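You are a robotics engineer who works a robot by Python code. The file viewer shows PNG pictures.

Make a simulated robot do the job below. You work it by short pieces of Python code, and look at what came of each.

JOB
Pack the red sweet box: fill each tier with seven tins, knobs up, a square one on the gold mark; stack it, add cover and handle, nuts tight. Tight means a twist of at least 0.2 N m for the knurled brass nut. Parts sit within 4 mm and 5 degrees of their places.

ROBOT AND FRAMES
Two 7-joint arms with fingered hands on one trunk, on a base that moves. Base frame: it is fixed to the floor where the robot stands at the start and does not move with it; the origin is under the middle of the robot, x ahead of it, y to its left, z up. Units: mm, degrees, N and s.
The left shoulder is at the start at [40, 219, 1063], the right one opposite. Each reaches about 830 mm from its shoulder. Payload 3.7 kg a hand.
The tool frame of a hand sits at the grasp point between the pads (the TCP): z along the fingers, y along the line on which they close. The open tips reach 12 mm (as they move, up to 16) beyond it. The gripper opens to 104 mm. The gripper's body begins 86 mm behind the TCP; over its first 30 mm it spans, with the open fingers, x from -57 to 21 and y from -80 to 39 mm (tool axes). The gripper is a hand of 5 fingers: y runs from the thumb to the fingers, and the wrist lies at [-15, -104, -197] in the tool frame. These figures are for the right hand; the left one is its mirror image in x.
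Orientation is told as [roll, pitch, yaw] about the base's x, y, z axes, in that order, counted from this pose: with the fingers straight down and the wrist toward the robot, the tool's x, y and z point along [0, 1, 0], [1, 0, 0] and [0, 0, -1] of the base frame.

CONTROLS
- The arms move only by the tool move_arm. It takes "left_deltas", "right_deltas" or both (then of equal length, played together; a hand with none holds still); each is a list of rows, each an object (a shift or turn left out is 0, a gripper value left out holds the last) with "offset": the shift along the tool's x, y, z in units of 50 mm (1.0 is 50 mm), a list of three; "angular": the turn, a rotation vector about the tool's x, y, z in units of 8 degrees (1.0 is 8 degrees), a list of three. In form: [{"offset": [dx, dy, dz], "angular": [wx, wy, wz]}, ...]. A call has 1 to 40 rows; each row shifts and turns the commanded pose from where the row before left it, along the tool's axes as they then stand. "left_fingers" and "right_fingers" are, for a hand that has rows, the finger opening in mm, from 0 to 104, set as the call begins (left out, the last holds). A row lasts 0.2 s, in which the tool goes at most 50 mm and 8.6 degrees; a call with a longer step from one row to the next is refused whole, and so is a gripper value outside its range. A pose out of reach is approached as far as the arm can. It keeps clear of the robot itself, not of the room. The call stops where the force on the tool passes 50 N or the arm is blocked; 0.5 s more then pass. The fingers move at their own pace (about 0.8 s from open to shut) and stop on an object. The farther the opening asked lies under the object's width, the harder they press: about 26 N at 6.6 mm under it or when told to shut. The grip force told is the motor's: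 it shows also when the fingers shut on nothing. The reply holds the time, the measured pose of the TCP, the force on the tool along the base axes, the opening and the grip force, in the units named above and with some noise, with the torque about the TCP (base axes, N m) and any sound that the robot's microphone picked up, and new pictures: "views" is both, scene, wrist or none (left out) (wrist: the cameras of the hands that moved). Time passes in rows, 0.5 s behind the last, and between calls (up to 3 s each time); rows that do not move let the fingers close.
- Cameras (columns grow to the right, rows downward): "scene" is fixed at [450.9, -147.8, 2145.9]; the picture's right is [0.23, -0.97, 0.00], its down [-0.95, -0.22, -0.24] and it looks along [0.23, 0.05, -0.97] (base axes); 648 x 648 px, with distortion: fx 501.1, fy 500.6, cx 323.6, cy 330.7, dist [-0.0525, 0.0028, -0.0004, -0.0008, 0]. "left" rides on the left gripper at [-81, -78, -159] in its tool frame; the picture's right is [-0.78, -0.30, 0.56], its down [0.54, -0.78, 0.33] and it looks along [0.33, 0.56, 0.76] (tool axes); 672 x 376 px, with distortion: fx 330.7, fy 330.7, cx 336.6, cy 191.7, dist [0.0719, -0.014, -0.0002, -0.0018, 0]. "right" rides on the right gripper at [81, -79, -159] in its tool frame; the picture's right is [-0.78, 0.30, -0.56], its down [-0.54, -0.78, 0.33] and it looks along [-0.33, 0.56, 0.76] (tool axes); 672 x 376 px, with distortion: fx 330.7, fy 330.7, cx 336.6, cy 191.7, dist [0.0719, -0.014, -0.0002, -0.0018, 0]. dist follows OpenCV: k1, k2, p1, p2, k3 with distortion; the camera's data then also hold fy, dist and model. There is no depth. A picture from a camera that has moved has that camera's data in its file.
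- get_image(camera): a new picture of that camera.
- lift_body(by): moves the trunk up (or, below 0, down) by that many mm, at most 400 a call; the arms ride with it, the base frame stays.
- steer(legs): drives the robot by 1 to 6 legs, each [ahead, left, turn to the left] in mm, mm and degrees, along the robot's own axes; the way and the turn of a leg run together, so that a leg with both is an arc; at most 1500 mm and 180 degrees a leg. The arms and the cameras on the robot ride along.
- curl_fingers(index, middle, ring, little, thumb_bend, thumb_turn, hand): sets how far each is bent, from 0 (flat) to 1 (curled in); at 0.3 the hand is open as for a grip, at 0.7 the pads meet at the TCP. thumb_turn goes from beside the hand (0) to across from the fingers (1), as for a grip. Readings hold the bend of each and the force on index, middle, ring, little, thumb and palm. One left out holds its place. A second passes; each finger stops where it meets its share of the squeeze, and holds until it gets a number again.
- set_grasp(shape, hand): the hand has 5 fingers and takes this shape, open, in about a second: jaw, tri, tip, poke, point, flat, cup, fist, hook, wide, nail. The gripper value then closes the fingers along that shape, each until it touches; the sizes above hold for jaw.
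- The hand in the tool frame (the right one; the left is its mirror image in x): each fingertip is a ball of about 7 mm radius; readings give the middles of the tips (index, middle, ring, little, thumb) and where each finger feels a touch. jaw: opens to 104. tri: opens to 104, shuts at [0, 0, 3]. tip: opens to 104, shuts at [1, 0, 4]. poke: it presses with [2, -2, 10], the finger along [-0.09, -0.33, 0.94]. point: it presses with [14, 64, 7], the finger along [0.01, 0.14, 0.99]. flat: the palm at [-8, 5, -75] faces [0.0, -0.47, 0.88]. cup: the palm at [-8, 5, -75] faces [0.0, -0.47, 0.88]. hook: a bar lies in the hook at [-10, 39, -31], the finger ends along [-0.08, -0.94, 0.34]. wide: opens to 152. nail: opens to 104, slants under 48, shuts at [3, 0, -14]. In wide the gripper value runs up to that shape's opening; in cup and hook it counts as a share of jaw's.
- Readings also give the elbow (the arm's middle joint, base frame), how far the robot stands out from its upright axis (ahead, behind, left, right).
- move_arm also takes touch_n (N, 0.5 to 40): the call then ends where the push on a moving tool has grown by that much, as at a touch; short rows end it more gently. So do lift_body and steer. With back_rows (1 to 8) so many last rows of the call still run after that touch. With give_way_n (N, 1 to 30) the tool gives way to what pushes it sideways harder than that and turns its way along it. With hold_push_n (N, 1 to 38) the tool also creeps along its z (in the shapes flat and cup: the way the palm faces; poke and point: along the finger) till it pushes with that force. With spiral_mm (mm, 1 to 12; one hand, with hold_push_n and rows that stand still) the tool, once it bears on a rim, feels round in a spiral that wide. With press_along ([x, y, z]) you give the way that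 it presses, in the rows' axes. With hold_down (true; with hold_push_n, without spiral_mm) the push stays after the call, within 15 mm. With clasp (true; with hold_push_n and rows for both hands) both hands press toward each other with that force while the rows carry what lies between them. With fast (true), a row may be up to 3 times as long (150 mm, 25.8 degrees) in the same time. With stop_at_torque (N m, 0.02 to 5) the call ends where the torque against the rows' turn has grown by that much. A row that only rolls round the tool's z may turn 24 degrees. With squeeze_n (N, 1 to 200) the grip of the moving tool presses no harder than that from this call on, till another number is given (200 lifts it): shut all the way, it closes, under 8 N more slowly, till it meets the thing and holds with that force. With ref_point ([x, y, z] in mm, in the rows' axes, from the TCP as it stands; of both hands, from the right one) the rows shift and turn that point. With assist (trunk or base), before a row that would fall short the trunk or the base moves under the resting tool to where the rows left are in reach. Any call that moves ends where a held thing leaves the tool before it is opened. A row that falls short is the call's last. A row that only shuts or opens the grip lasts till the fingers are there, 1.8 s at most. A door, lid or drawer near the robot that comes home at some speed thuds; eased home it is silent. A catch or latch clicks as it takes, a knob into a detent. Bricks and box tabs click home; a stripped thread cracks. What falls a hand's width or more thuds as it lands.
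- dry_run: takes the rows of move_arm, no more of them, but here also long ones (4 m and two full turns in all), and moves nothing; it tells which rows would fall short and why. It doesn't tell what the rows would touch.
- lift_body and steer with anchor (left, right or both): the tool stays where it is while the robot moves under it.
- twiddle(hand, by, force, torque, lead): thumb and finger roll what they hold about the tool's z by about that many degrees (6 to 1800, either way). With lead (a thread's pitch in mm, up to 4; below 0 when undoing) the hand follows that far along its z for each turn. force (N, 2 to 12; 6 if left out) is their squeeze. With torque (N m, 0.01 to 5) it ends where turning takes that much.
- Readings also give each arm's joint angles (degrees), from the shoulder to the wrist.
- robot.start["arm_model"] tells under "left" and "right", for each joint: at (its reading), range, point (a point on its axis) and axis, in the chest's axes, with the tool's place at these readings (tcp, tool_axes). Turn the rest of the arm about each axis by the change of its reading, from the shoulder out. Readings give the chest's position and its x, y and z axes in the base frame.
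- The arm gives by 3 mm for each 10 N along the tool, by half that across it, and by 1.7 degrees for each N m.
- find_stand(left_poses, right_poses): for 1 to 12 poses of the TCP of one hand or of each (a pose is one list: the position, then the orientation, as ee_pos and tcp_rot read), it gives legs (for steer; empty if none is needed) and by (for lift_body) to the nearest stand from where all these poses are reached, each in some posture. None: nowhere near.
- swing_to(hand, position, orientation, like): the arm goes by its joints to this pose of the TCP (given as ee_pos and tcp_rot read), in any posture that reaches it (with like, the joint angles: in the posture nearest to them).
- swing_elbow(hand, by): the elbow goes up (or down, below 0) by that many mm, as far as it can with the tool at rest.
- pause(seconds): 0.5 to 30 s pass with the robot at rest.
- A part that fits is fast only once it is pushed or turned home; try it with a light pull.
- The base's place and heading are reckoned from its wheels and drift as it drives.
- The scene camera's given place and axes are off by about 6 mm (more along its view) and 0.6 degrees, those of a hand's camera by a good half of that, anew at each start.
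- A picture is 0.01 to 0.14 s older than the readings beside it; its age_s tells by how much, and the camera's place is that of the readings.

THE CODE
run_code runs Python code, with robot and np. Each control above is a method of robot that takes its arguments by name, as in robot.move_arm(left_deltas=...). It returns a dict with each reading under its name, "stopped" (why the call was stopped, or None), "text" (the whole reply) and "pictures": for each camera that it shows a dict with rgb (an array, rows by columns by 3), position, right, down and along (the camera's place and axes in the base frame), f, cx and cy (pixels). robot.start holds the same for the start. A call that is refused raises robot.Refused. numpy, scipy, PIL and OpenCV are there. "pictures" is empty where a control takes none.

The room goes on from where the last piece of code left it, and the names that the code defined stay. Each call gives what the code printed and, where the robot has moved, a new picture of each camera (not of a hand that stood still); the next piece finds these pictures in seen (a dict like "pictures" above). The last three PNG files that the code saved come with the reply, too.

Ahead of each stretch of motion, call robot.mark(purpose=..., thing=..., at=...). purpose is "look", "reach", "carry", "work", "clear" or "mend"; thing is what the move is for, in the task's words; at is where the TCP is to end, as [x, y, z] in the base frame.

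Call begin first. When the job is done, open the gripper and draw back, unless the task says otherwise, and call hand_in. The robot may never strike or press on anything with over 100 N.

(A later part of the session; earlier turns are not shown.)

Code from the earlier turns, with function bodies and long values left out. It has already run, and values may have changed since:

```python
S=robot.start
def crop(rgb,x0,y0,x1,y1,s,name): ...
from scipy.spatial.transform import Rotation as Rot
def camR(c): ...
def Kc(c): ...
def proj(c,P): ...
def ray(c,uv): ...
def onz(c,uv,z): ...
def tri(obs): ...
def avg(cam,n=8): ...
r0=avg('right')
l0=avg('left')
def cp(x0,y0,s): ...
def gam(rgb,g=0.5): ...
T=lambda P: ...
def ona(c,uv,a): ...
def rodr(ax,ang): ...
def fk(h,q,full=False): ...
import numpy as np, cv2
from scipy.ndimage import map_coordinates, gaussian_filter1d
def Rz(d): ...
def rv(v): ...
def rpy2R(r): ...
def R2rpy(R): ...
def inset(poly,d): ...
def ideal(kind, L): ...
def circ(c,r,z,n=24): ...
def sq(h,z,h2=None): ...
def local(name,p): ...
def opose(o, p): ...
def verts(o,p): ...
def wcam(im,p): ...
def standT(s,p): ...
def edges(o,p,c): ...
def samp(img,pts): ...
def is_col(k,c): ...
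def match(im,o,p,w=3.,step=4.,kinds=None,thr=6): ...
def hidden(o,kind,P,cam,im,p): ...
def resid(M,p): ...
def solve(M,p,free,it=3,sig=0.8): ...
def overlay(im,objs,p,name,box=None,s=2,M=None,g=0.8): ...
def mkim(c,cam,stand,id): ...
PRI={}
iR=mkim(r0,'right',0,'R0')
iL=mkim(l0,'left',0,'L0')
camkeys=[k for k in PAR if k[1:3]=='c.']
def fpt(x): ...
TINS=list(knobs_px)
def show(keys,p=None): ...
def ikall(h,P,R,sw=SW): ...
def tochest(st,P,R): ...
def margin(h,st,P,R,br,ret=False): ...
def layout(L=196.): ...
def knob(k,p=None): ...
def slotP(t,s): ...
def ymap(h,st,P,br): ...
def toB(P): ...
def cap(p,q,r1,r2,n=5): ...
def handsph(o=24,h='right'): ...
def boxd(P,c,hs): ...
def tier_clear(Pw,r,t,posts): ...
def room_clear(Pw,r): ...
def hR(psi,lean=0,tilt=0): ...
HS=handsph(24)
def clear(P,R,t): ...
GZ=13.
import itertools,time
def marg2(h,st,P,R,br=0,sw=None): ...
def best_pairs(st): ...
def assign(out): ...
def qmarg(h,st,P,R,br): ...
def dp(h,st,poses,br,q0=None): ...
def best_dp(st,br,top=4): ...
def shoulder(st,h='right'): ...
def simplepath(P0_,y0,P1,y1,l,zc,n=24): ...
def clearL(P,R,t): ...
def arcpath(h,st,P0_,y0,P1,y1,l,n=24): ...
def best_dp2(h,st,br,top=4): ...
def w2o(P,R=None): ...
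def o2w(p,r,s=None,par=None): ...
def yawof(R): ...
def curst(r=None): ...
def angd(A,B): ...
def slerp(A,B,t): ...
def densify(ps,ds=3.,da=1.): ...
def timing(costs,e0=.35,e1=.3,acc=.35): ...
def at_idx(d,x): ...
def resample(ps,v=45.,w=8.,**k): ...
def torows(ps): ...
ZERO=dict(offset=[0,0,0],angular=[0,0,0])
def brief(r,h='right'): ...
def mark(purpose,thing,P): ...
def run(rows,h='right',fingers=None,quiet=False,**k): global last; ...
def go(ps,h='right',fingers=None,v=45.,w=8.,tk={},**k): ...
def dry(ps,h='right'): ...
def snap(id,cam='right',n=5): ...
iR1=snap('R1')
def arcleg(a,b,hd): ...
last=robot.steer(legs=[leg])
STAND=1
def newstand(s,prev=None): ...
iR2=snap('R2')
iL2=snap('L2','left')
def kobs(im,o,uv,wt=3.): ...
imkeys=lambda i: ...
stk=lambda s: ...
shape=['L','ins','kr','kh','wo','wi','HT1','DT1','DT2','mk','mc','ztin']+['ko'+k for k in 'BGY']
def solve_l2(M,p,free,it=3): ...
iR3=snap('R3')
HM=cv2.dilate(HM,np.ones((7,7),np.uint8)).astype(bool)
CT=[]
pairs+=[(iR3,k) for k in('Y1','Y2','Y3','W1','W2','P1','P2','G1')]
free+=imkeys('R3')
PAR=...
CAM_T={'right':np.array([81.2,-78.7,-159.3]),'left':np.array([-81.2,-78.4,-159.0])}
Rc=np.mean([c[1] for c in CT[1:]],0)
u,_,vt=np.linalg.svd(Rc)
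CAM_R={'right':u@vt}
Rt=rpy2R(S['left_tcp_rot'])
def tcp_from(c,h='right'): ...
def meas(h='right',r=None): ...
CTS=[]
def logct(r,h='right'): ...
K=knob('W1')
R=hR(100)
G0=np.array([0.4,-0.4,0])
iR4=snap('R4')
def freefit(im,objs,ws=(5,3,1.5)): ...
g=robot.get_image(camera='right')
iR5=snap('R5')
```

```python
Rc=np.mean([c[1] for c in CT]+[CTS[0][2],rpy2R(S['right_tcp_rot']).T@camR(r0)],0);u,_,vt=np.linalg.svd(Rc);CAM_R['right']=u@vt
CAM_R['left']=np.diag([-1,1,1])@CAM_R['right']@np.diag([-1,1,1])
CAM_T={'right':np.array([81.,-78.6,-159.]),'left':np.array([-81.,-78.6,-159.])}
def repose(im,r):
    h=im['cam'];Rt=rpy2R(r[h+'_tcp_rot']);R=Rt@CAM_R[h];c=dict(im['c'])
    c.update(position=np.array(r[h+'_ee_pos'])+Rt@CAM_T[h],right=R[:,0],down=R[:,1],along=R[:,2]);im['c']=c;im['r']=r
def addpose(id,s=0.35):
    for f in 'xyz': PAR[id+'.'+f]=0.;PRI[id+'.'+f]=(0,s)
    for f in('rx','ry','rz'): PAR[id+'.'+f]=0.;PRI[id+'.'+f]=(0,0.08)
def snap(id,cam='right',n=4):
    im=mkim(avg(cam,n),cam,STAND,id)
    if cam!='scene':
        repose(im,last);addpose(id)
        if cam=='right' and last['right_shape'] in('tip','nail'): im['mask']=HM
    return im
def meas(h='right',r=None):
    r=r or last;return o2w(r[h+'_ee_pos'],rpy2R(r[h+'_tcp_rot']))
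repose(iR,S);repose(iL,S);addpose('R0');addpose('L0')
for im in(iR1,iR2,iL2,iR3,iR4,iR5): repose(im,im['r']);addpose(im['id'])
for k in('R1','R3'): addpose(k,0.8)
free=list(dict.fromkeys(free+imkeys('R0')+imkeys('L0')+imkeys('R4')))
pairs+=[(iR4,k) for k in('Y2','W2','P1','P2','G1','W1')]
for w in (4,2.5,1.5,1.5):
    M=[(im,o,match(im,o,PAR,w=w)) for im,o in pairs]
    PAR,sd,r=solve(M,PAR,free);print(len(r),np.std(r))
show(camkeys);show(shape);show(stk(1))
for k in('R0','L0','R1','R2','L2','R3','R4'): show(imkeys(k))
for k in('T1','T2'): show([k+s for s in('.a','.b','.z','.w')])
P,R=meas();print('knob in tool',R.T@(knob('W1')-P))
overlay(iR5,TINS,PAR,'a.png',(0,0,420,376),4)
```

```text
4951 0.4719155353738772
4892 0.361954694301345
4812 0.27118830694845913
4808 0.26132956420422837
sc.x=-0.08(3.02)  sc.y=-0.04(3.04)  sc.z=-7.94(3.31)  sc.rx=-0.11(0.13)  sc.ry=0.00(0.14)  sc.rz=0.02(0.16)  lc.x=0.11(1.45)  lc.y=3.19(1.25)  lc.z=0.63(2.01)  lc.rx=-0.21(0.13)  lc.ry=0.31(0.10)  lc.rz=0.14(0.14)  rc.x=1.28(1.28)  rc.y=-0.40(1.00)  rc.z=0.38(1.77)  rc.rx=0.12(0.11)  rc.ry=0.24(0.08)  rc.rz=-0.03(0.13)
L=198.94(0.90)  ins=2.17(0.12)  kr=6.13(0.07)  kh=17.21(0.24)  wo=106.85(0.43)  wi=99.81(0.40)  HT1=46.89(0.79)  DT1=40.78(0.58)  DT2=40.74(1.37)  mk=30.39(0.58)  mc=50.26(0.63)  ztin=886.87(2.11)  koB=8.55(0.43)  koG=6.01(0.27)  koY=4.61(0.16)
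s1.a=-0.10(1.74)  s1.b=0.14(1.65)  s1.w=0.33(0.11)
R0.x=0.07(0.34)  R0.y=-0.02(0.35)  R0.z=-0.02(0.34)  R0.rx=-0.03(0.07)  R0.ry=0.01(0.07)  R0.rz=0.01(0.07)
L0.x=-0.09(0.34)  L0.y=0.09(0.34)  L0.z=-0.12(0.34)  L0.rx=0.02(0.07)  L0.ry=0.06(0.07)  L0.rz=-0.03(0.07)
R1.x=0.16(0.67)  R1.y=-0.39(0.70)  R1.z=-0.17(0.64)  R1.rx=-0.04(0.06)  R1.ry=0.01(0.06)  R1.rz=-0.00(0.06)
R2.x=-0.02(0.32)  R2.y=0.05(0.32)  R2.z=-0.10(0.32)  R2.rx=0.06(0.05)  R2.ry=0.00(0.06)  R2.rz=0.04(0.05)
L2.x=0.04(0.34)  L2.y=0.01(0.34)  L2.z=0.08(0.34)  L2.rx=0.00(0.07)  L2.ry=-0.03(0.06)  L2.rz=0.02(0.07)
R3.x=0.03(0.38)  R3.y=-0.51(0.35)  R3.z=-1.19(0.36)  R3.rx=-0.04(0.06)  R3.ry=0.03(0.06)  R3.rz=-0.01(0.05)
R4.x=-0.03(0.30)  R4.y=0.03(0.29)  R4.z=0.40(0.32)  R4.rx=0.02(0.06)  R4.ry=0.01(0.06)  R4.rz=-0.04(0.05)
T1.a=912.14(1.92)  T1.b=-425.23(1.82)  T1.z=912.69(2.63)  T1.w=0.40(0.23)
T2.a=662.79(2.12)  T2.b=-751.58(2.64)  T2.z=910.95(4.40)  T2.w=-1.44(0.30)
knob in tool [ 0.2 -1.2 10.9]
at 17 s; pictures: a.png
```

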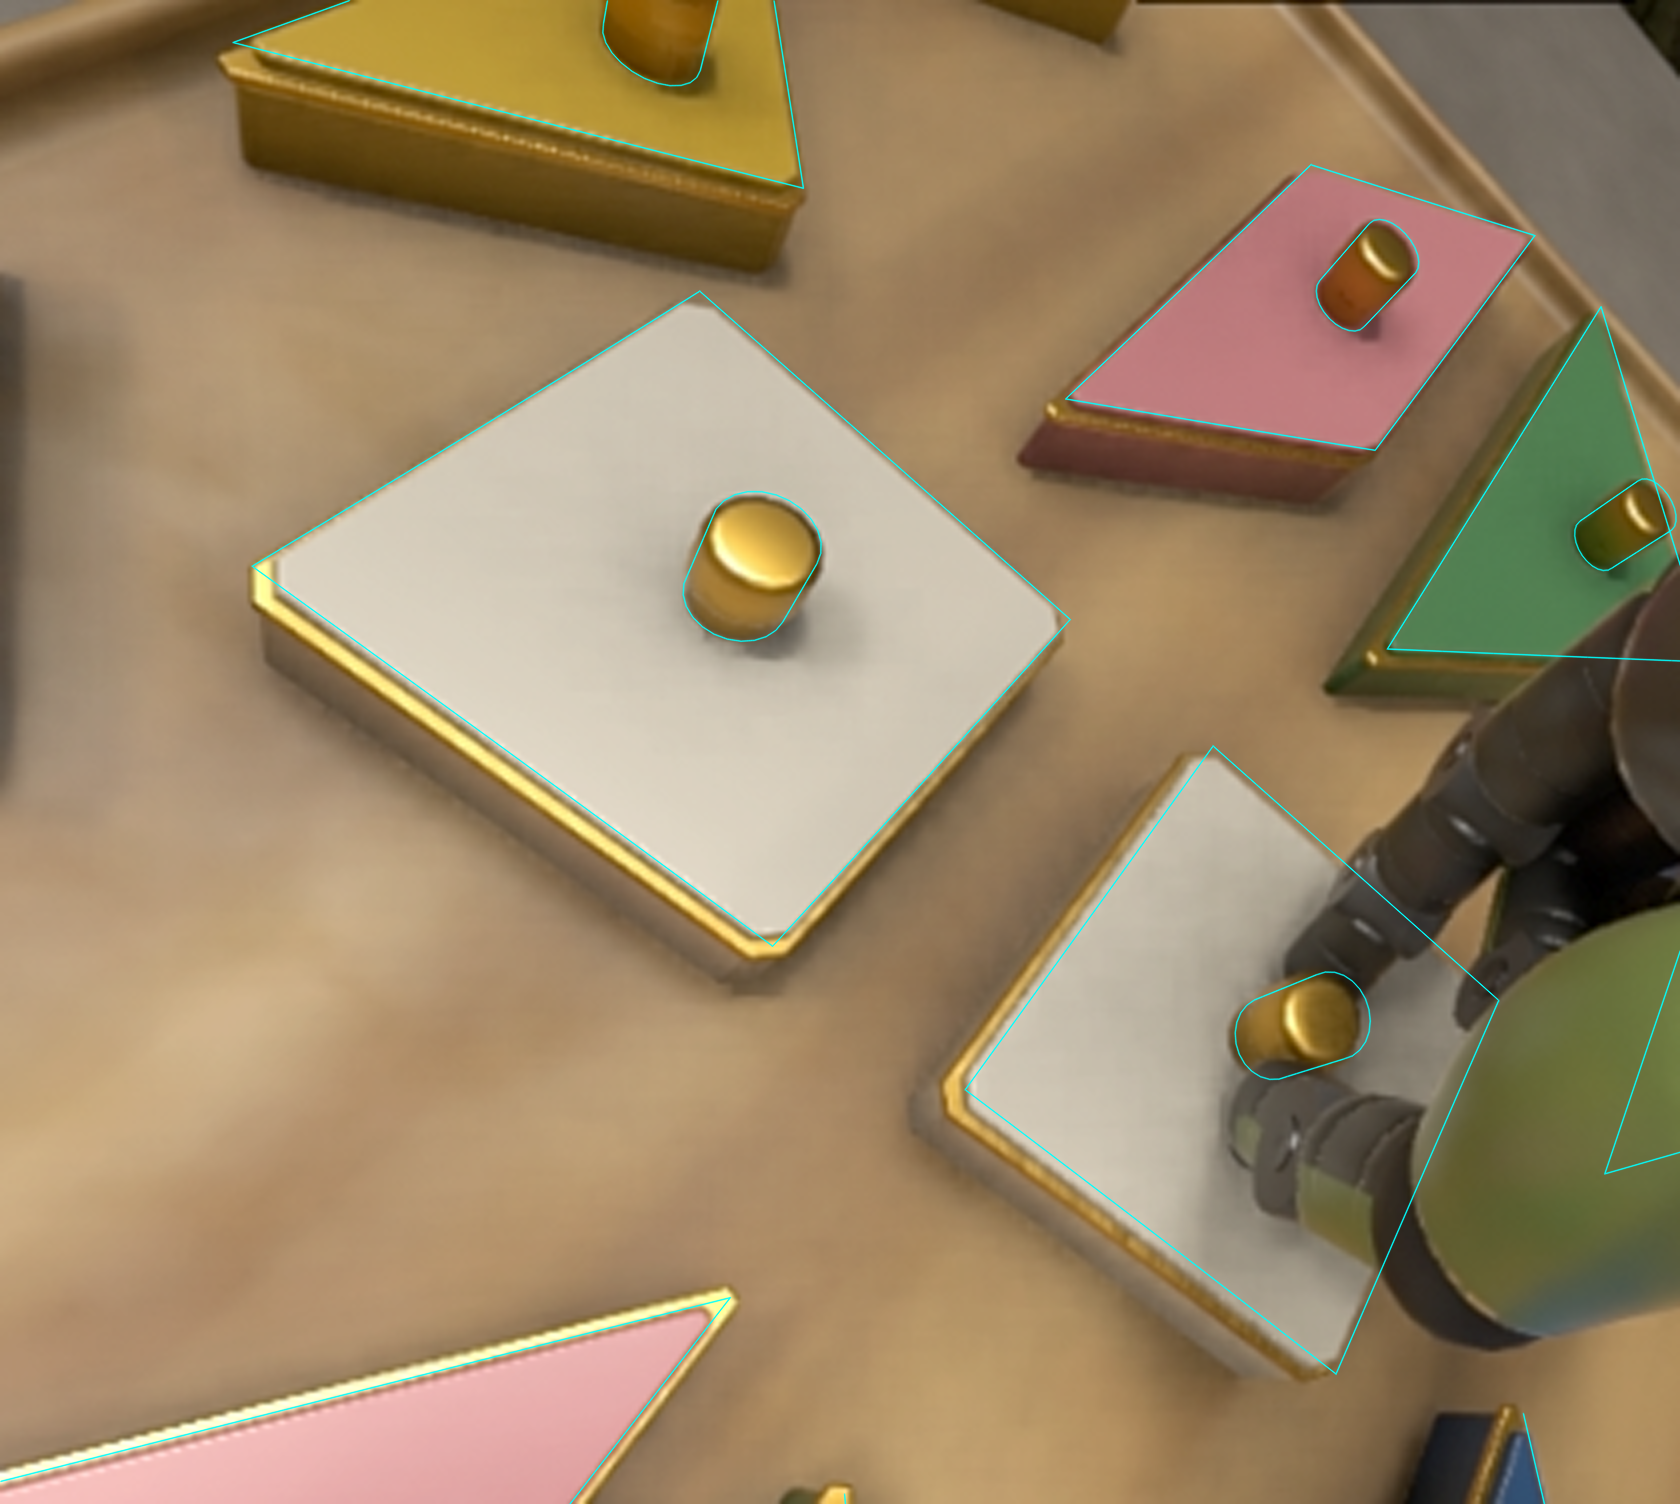

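```python
lib3=r'''
def slot(t,s,L=197.):
    "centroid pose (a,b,yaw) and knob place of a slot"
    R,c=opose(t,PAR);(a,b),w=layout(L)[s]
    return c+R@np.array([a,b,-PAR['D'+t]+PAR['th']]),w+PAR[t+'.w']
ONTRAY=set(TINS);OBST=[]
def world_clear(W,r):
    m=min(tier_clear(W,r,'T1',True),tier_clear(W,r,'T2',False),room_clear(W,r))
    for k in ONTRAY:
        K=knob(k);m=min(m,(np.hypot(np.hypot(W[:,0]-K[0],W[:,1]-K[1]),np.maximum(W[:,2]-K[2]-12,0))-6-r).min())
    for c,hs in OBST: m=min(m,(boxd(W,np.array(c),np.array(hs))-r).min())
    return m
def smoothpath(P0,y0,l0,P1,y1,l1,zc,bulge=0,up=42,down=10,sm=14,slope=0.8):
    P0=np.array(P0,float);P1=np.array(P1,float);t=np.linspace(0,1,120);d=P1[:2]-P0[:2];n=np.array([-d[1],d[0]])/(np.linalg.norm(d)+1e-9)
    if n[0]<0: n=-n
    xy=P0[:2]+t[:,None]*d+(4*t*(1-t)*bulge)[:,None]*n;s=np.r_[0,np.cumsum(np.linalg.norm(np.diff(xy,axis=0),axis=1))]
    z=np.minimum(zc,np.minimum(P0[2]+up+slope*s,P1[2]+down+slope*1.6*(s[-1]-s)))
    X=np.c_[xy,z,y0+(y1-y0)*t,l0+(l1-l0)*t];X=np.r_[[[*P0,y0,l0]],X,[[*P1,y1,l1]]]
    c=np.r_[0,np.cumsum(np.linalg.norm(np.diff(X[:,:3],axis=0),axis=1)+1e-6)];u=np.linspace(0,c[-1],int(c[-1]/2)+2)
    X=np.stack([np.interp(u,c,X[:,k]) for k in range(5)],1);m=min(len(X)-1,int(sm*2))
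    Xe=np.r_[2*X[0]-X[m:0:-1],X,2*X[-1]-X[-2:-m-2:-1]];X=gaussian_filter1d(Xe,sm/2,axis=0,truncate=3.5)[m:-m]
    idx=list(range(0,len(X)-1,4))+[len(X)-1]
    return [(X[i,:3],hR(X[i,3],X[i,4])) for i in idx]
def pathlen(ps): return sum(np.linalg.norm(b[0]-a[0]) for a,b in zip(ps[:-1],ps[1:]))
def pathclear(ps,held=None,skip=35,hs=None):
    hs=HS if hs is None else hs
    pts_=hs if held is None else np.r_[hs,held];m=999
    for P,R in ps:
        if np.linalg.norm((P-ps[0][0])[:2])<skip or np.linalg.norm((P-ps[-1][0])[:2])<skip: continue
        m=min(m,world_clear(pts_[:,:3]@R.T+P,pts_[:,3]))
    return m
def heldpts(k,P,R):
    V=verts(k,PAR);n=3 if k[0] in 'BGY' else 4;V=V[n:2*n]
    V=np.concatenate([V+(np.roll(V,1,0)-V)*t for t in np.arange(8)/8]+[V.mean(0)[None]])
    return np.c_[(V-P)@R,np.zeros(len(V))]
def plan(P0,y0,l0,P1,y1,l1,held=None,zcs=(955,990,1030),bulges=(-80,-40,0,50,100,160),needc=15,top=5,h='right',**k):
    st=curst();c=[]
    for zc in zcs:
        for b in bulges:
            ps=smoothpath(P0,y0,l0,P1,y1,l1,max(zc,P1[2]),b,**k);cl=pathclear(ps[::2]+ps[-1:],held)
            if cl<needc: continue
            rs=resample(ps,40,7,e0=1,e1=1);v,Q=dp(h,st,rs,0,np.array(last[h+'_joint angles']))
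            if Q is None: continue
            c.append((pathlen(ps)+8*max(0,25-v)+3*max(0,30-cl),zc,b,round(cl),round(v),round(pathlen(ps)),ps))
    c.sort(key=lambda x:x[0])
    for x in c[:top]:
        n,txt=dry(x[-1][1:],h);ok=txt.startswith('every row is in reach');print('plan z,bulge,clear,margin,len',x[1:-1],n,'ok' if ok else txt[:400])
        if ok: return x[-1]
    print('NO PLAN',len(c));return None
SETTLE=dict(e0=.3,e1=.12,acc=.3)
def gos(ps,h='right',fingers=None,v=45.,w=8.,z=1,**k):
    return run(torows(resample([meas(h)]+list(ps),v,w,**SETTLE))+[ZERO]*z,h,fingers,**k)
'''
exec(lib3)
OBST=[((890,-755,880),(110,125,8)),((890,-755,900),(15,15,22)),((1068,-755,905),(12,125,42))]
P,R=meas();ONTRAY.discard('W1');held=heldpts('W1',P,R)
Ks,ws=slot('T1','W');print(Ks,ws)
ps=plan(P,100,0,[Ks[0],Ks[1],955],100-135,0,held)
print(np.array([p[0] for p in ps[::5]]))
```

```text
[ 862.9 -425.6  889.9] 45.395696228164084
plan z,bulge,clear,margin,len (990, 0, 18, 27, 612) 17 ok
[[ 762.1  105.2  897.8]
 [ 762.7  101.6  936. ]
 [ 767.6   76.1  963.5]
 [ 773.6   44.4  985.7]
 [ 780.8    6.6  990. ]
 [ 788.3  -32.7  990. ]
 [ 795.7  -72.   990. ]
 [ 803.2 -111.2  990. ]
 [ 810.6 -150.5  990. ]
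 [ 818.1 -189.7  990. ]
 [ 825.5 -229.   990. ]
 [ 833.  -268.2  990. ]
 [ 840.5 -307.5  990. ]
 [ 847.9 -346.7  990. ]
 [ 855.3 -385.9  989.6]
 [ 861.3 -417.2  973.7]]
at 17 s; pictures: scene
```

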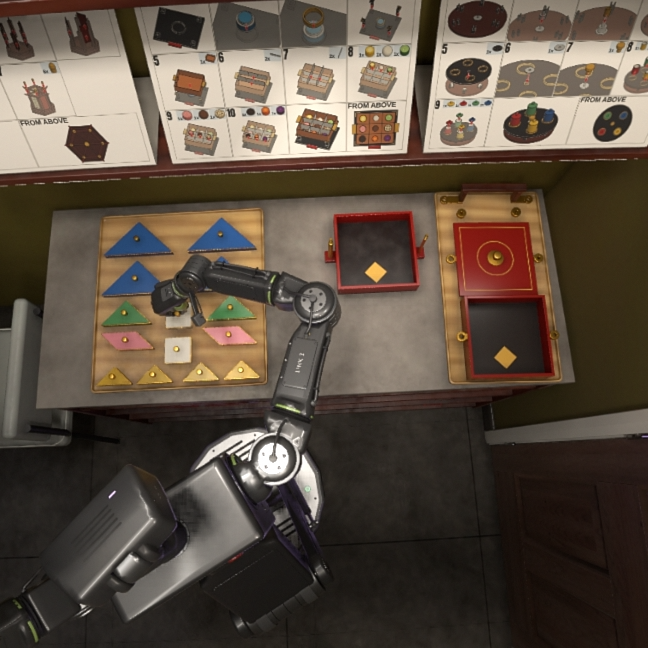

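```python
ps=plan(P,100,0,[Ks[0],Ks[1],955],100-135,0,held,needc=25)
mark('carry','square tin to the gold mark of the lower tier',Ks+[0,0,12])
gos(ps[1:]);print(ps[-1][0],last['right_finger forces'])
iR6=snap('R6');overlay(iR6,['T1'],PAR,'a.png',s=2.5)
```

```text
plan z,bulge,clear,margin,len (990, -40, 40, 19, 620) 17 ok
R t=22.8 stop= None P [ 861.9 -425.2  956.1] yaw -35.1 z-axis [0.6 0.1] F [-0.1, -0.5, -1.2] M [-0.03, -0.03, -0.01] open 10.1 grip 10.3 q [ 106  105 -103   97   54  -73   62] elb [ 487. -475. 1142.]
[ 862.9 -425.6  955. ] [9.0, 0.0, 0.0, 0.0, 9.0, 0.0]
at 23 s; pictures: scene, right, a.png
```

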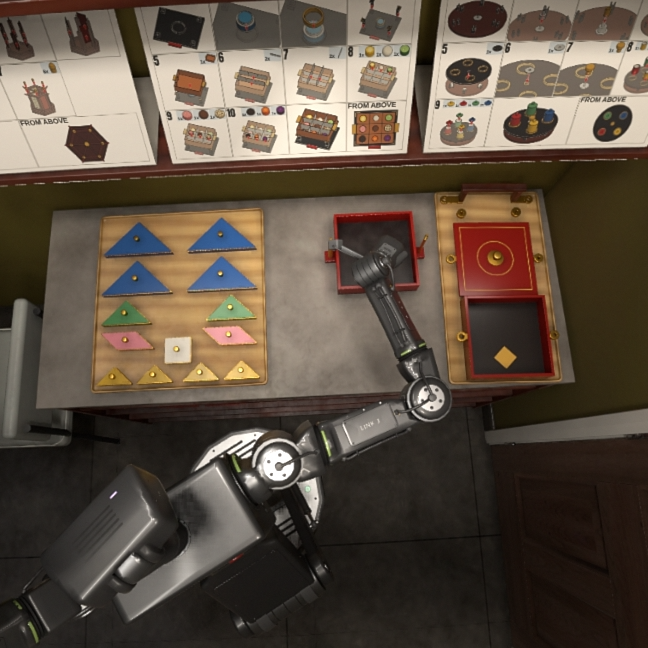

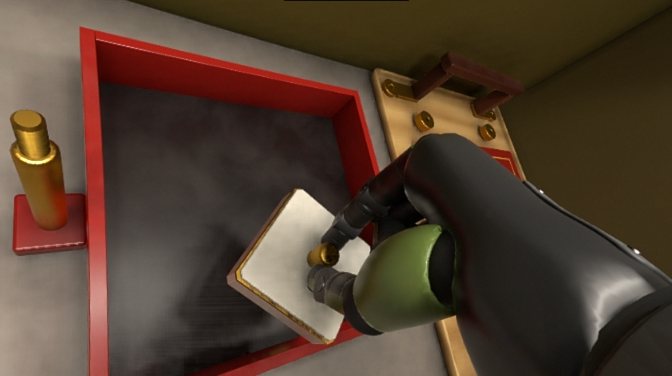

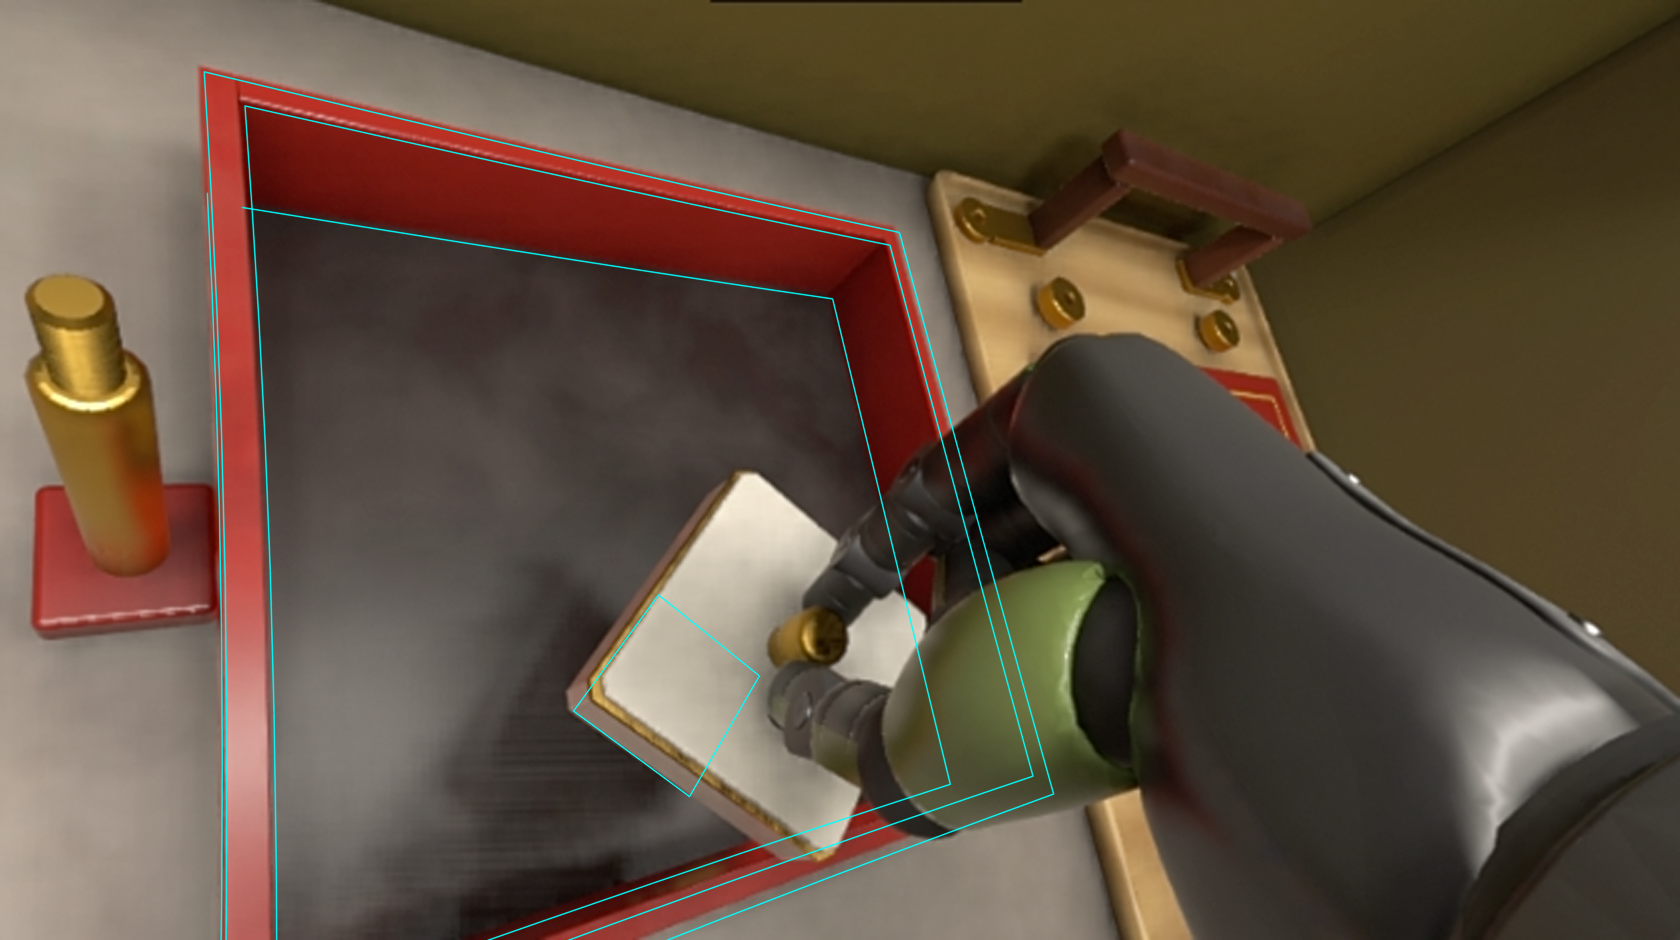

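```python
pairs+=[(iR6,'T1')];free+=imkeys('R6')
MC={}
def ba(new=(),ws=(3,1.5,1.5),verbose=True):
    global PAR,sd,M
    for w in ws:
        for im,o in pairs:
            if (im['id'],o) not in MC or im['id'] in new or new=='all': MC[im['id'],o]=match(im,o,PAR,w=w)
        M=[(im,o,MC[im['id'],o]) for im,o in pairs]
        PAR,sd,r=solve(M,PAR,free,it=2)
    print('BA',len(r),np.std(r).round(3))
    if verbose:
        show(camkeys[12:]);show(shape);show(stk(STAND))
        for k in('T1','T2'): show([k+s for s in('.a','.b','.z','.w')])
t0=time.time();ba('all');print(time.time()-t0);show(imkeys('R6'))
def inhand(im,k,rel,ws=(6,3,1.5,1.5),sz=1.0,st_=1.5):
    "rel: (t,R) of the tin in the tool frame as guessed; returns the fitted one"
    global PAR,sd
    P,R=meas(r=im['r']);o=k+'_h';t=P+R@rel[0];Rw=R@rel[1];w0=np.degrees(np.arctan2(Rw[1,0],Rw[0,0]));v=np.degrees(Rot.from_matrix(Rw@Rz(w0).T).as_rotvec())
    p=dict(PAR);p.update({o+'.a':t[0],o+'.b':t[1],o+'.z':t[2],o+'.w':w0,o+'.rx':v[0],o+'.ry':v[1]})
    for f in imkeys(im['id']): p[f]=0.
    PRI.update({o+'.z':(t[2],sz),o+'.rx':(v[0],st_),o+'.ry':(v[1],st_),o+'.a':(t[0],3),o+'.b':(t[1],3),o+'.w':(w0,5)})
    ks=[o+f for f in('.a','.b','.z','.w','.rx','.ry')];mk_=im.get('mask')
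    for w in ws:
        M_=[(im,o,match(im,o,p,w=w,step=2.5,kinds=('near','far')))];p,sd_,r=solve(M_,p,ks)
    Rw2,t2=opose(o,p);kn=t2+Rw2@[p['ko'+k[0]],0,0]
    print('in hand n=%d res %.2f'%(len(r),np.std(r)),'shift',t2-t,'dyaw %.2f'%(p[o+'.w']-w0),'tilt %.1f %.1f'%(p[o+'.rx'],p[o+'.ry']),'knob in tool',R.T@(kn-P),'sd',np.round([sd_[x] for x in ks],2).tolist())
    inhand.p=p;inhand.M=M_
    return R.T@(t2-P),R.T@Rw2
P,R=meas(r=iR5['r']);Rw,t=opose('W1',PAR);rel=(R.T@(t-P),R.T@Rw)
rel5=inhand(iR5,'W1',rel,sz=0.3,st_=0.3)
rel6=inhand(iR6,'W1',rel5)
overlay(iR6,['T1'],PAR,'a.png',(60,10,420,376),4,M);overlay(iR6,['W1_h'],inhand.p,'b.png',(200,170,400,360),6,inhand.M)
```

```text
BA 5006 0.271
rc.x=1.69(1.13)  rc.y=-0.25(0.81)  rc.z=0.69(1.57)  rc.rx=0.14(0.09)  rc.ry=0.20(0.07)  rc.rz=-0.09(0.10)
L=198.99(0.86)  ins=2.17(0.12)  kr=6.15(0.07)  kh=17.19(0.24)  wo=106.59(0.33)  wi=100.08(0.31)  HT1=47.68(0.70)  DT1=41.06(0.30)  DT2=41.08(1.32)  mk=29.27(0.26)  mc=52.65(0.28)  ztin=886.75(2.09)  koB=8.58(0.43)  koG=6.06(0.27)  koY=4.74(0.16)
s1.a=-0.98(1.13)  s1.b=0.08(1.23)  s1.w=0.30(0.10)
T1.a=913.14(1.54)  T1.b=-425.01(1.74)  T1.z=911.92(2.19)  T1.w=0.53(0.17)
T2.a=664.91(1.81)  T2.b=-753.15(2.40)  T2.z=907.55(4.40)  T2.w=-1.36(0.28)
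38.503634214401245
R6.x=-0.03(0.35)  R6.y=-0.02(0.35)  R6.z=0.03(0.34)  R6.rx=0.02(0.06)  R6.ry=0.02(0.08)  R6.rz=-0.01(0.07)
in hand n=70 res 0.10 shift [-1.  -1.4 -0. ] dyaw 0.06 tilt -0.1 0.0 knob in tool [ 1.  -2.2 11.1] sd [0.18, 0.18, 0.28, 0.37, 0.26, 0.29]
in hand n=70 res 0.11 shift [0.4 0.2 0. ] dyaw 1.43 tilt 0.2 -0.5 knob in tool [ 1.4 -1.9 11.1] sd [0.24, 0.43, 0.91, 0.46, 1.09, 0.85]
at 23 s; pictures: a.png, b.png
```

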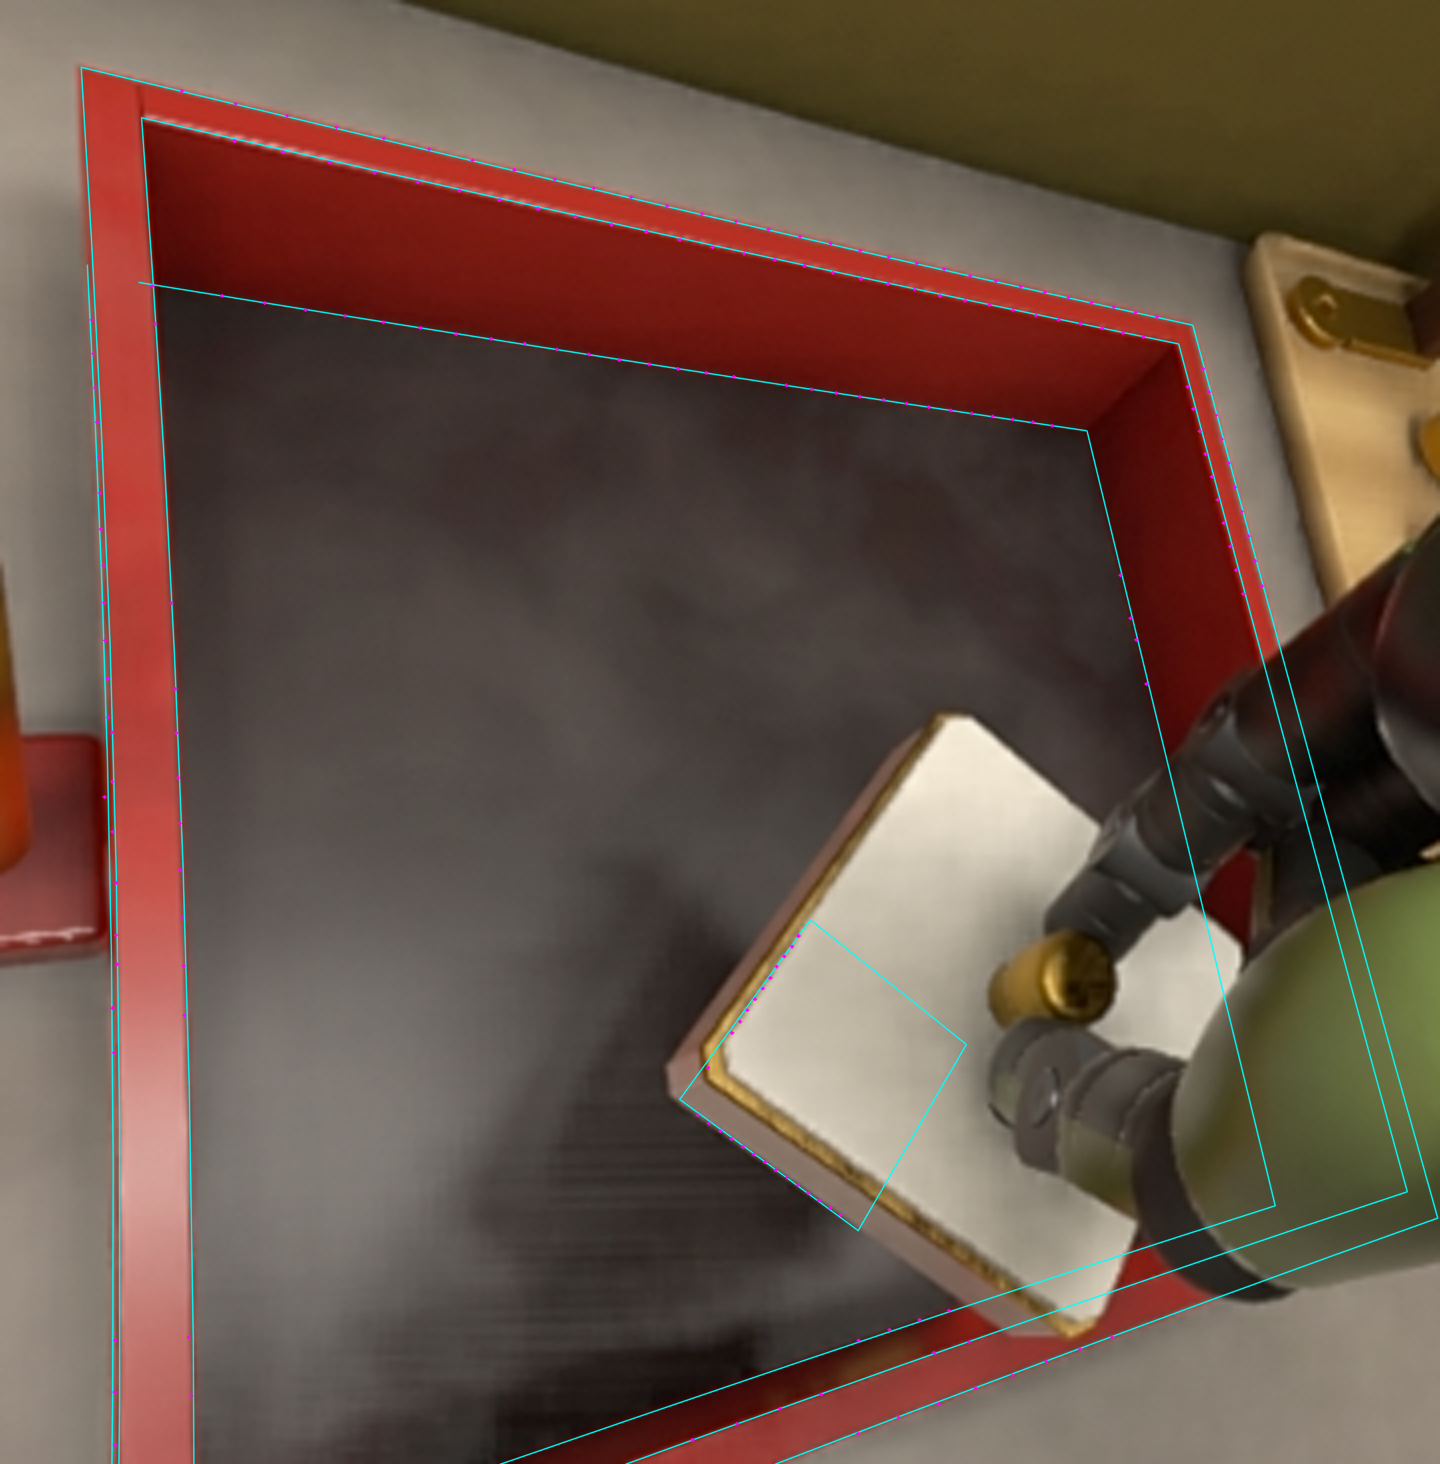

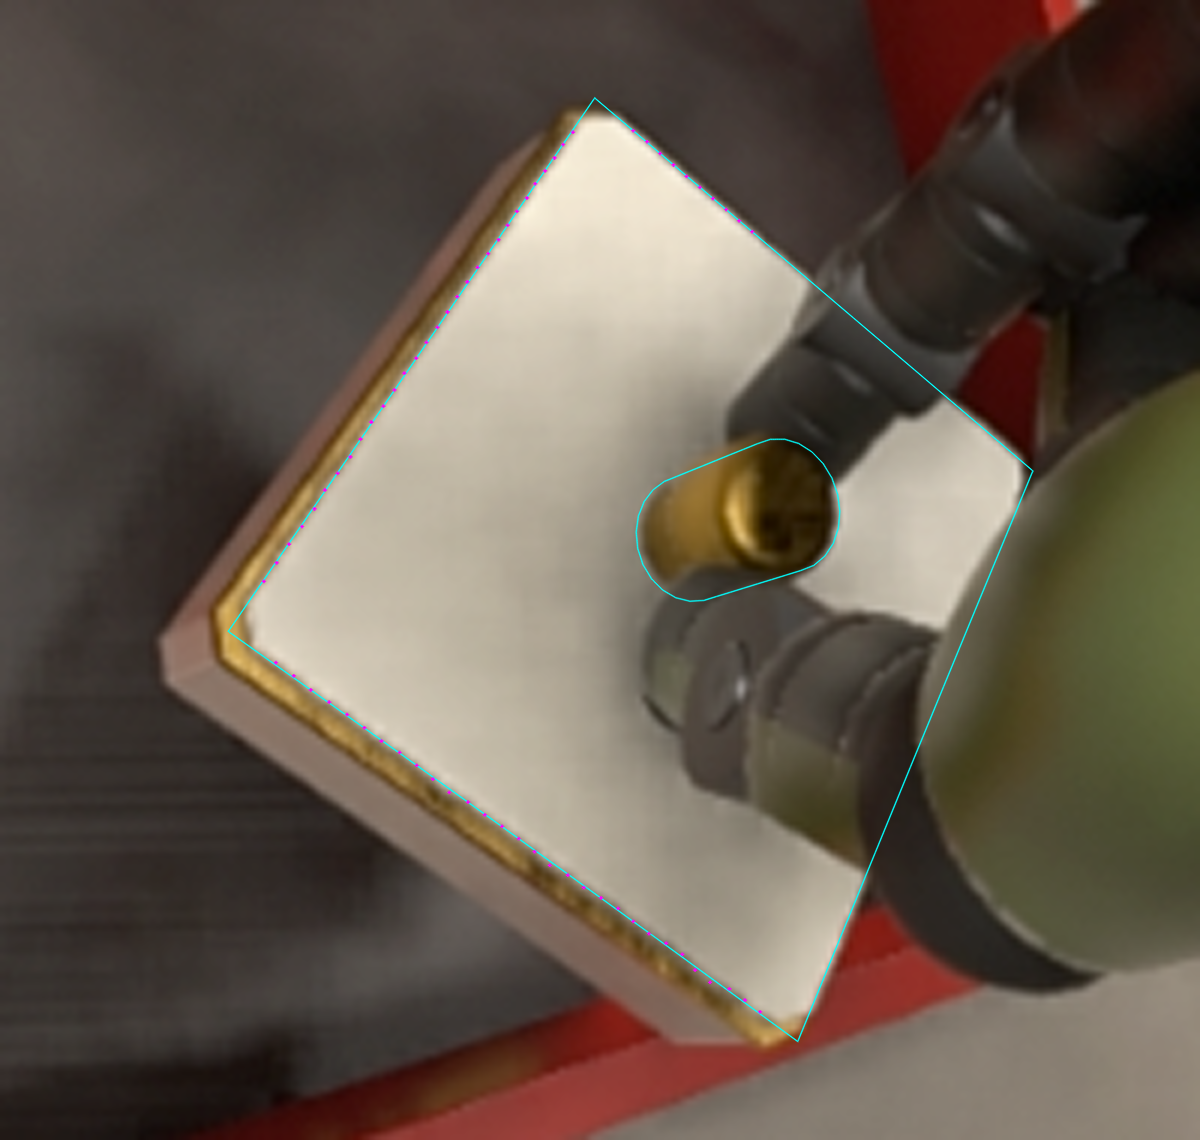

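```python
_match=match
def match(im,o,p,w=3.,step=4.,kinds=None,thr=6):
    if kinds is None and o[0]=='T' and im.get('nomark'): kinds=im.get('kinds',('rimo_n','rimo_f','rimi_n','rimi_f','bot','floor'))
    return _match(im,o,p,w,step,kinds,thr)
iR6['nomark']=True
ba(['R6'],ws=(1.5,1.5))
p=dict(inhand.p);c=wcam(iR6,p);b6=cp(200,170,6)
for th_ in(14,16,18,20):
    p['th']=th_;V=verts('W1_h',p);print(th_,((proj(c,V[4:8])-[200,170]+.5)*6).round().ravel())
c=wcam(iR5,PAR);p=dict(PAR)
for th_ in(14,16,18,20):
    p['th']=th_;V=verts('Y2',p);V2=verts('P1',p);print(th_,((proj(c,V[3:6])+.5)*4).round().ravel(),((proj(c,V2[4:8])+.5)*4).round().ravel())
```

```text
BA 4981 0.264
rc.x=1.73(1.13)  rc.y=-0.30(0.81)  rc.z=0.73(1.57)  rc.rx=0.14(0.09)  rc.ry=0.19(0.07)  rc.rz=-0.10(0.10)
L=199.01(0.86)  ins=2.18(0.12)  kr=6.16(0.07)  kh=17.19(0.24)  wo=106.65(0.33)  wi=100.17(0.31)  HT1=47.57(0.70)  DT1=41.23(0.30)  DT2=41.74(1.30)  mk=30.50(0.58)  mc=50.32(0.61)  ztin=886.73(2.09)  koB=8.58(0.43)  koG=6.06(0.27)  koY=4.75(0.16)
s1.a=-1.00(1.13)  s1.b=0.08(1.23)  s1.w=0.30(0.10)
T1.a=913.26(1.54)  T1.b=-425.03(1.74)  T1.z=911.70(2.19)  T1.w=0.51(0.17)
T2.a=664.61(1.80)  T2.b=-752.91(2.39)  T2.z=908.51(4.37)  T2.w=-1.37(0.28)
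14 [ 174.  655.  719. 1041.  957.  495.  534.  142.]
16 [ 167.  658.  708. 1041.  947.  498.  526.  148.]
18 [ 160.  661.  698. 1041.  937.  502.  518.  154.]
20 [ 153.  665.  687. 1041.  927.  505.  510.  160.]
14 [241. 125. 781. 248. 733. -76.] [1033.  444. 1335.  487. 1496.  273. 1276.  210.]
16 [242. 136. 778. 255. 730. -66.] [1029.  450. 1330.  492. 1491.  278. 1271.  216.]
18 [243. 147. 775. 263. 728. -57.] [1024.  456. 1324.  496. 1486.  283. 1266.  223.]
20 [244. 158. 773. 271. 725. -47.] [1020.  462. 1319.  501. 1481.  289. 1261.  229.]
at 23 s; pictures: none, as the robot has not moved
```

```python
PAR['th']=20.
def slot(t,s,L=199.3):
    R,c=opose(t,PAR);(a,b),w=layout(L)[s]
    return c+R@np.array([a,b,-PAR['D'+t]+PAR['th']]),w+PAR[t+'.w']
def place_pose(k,t,s,rel,off=(0,0),dw=0):
    Ks,ws=slot(t,s);P,R=meas();Rw=R@rel[1];w0=np.degrees(np.arctan2(Rw[1,0],Rw[0,0]))
    per={'W':90,'P':180}.get(s,360);ws=w0+(ws+dw-w0+per/2)%per-per/2
    Rt=Rz(ws)@rel[1].T;cen=Ks+[off[0],off[1],0]-Rz(ws)@[PAR['ko'+k[0]],0,0]
    return cen-Rt@rel[0],Rt,cen,ws
Pt,Rt,cen,ws=place_pose('W1','T1','W',rel6);P,R=meas();print(Pt,P,angd(R,Rt),ws)
def lower(Pt,Rt,via=None,over=2.,slowfrom=5.,touch=2.5,v=25.,**k):
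    P,R=meas();ps=[(P,R)]+([(np.array([Pt[0],Pt[1],via]),Rt)] if via else [])+[(Pt+[0,0,slowfrom],Rt)]
    ps=resample(ps,v,4,e0=.4,e1=.3);n=int(np.ceil((slowfrom+over)/1.4))
    ps+=[(Pt+[0,0,slowfrom-(slowfrom+over)*(i+1)/n],Rt) for i in range(n)]
    return run(torows(ps),touch_n=touch,**k)
lower(Pt,Rt,via=P[2]-8);print(last['right_finger forces'])
iR7=snap('R7');iR7['nomark']=True;rel7=inhand(iR7,'W1',rel6);P,R=meas();print(P+R@rel7[0],cen,inhand.p['W1_h.w'],ws)
overlay(iR7,['T1','W1_h'],inhand.p,'a.png',(0,0,420,376),4)
```

```text
[ 864.1 -427.7  901.5] [ 860.9 -425.3  956.1] 1.5719178526348498 -134.49386489706407
R t=26.1 stop= None P [ 865.4 -427.2  902.1] yaw -36.5 z-axis [-0.1 -0. ] F [0.3, -0.2, 1.1] M [0.02, -0.03, 0.03] open 10.1 grip 9.6 q [ 101  103 -110   94   52  -65   70] elb [ 499. -469. 1147.]
[10.0, 0.0, 0.1, 0.0, 9.7, 0.0]
in hand n=59 res 0.07 shift [ 0.2 -0.1  0.1] dyaw -0.15 tilt 0.0 -0.1 knob in tool [ 1.5 -1.7 11. ] sd [0.24, 0.46, 0.91, 0.5, 1.13, 0.88]
[ 864.9 -425.   891.1] [ 863.4 -425.5  890.5] -134.56871008077874 -134.49386489706407
at 26 s; pictures: scene, right, a.png
```

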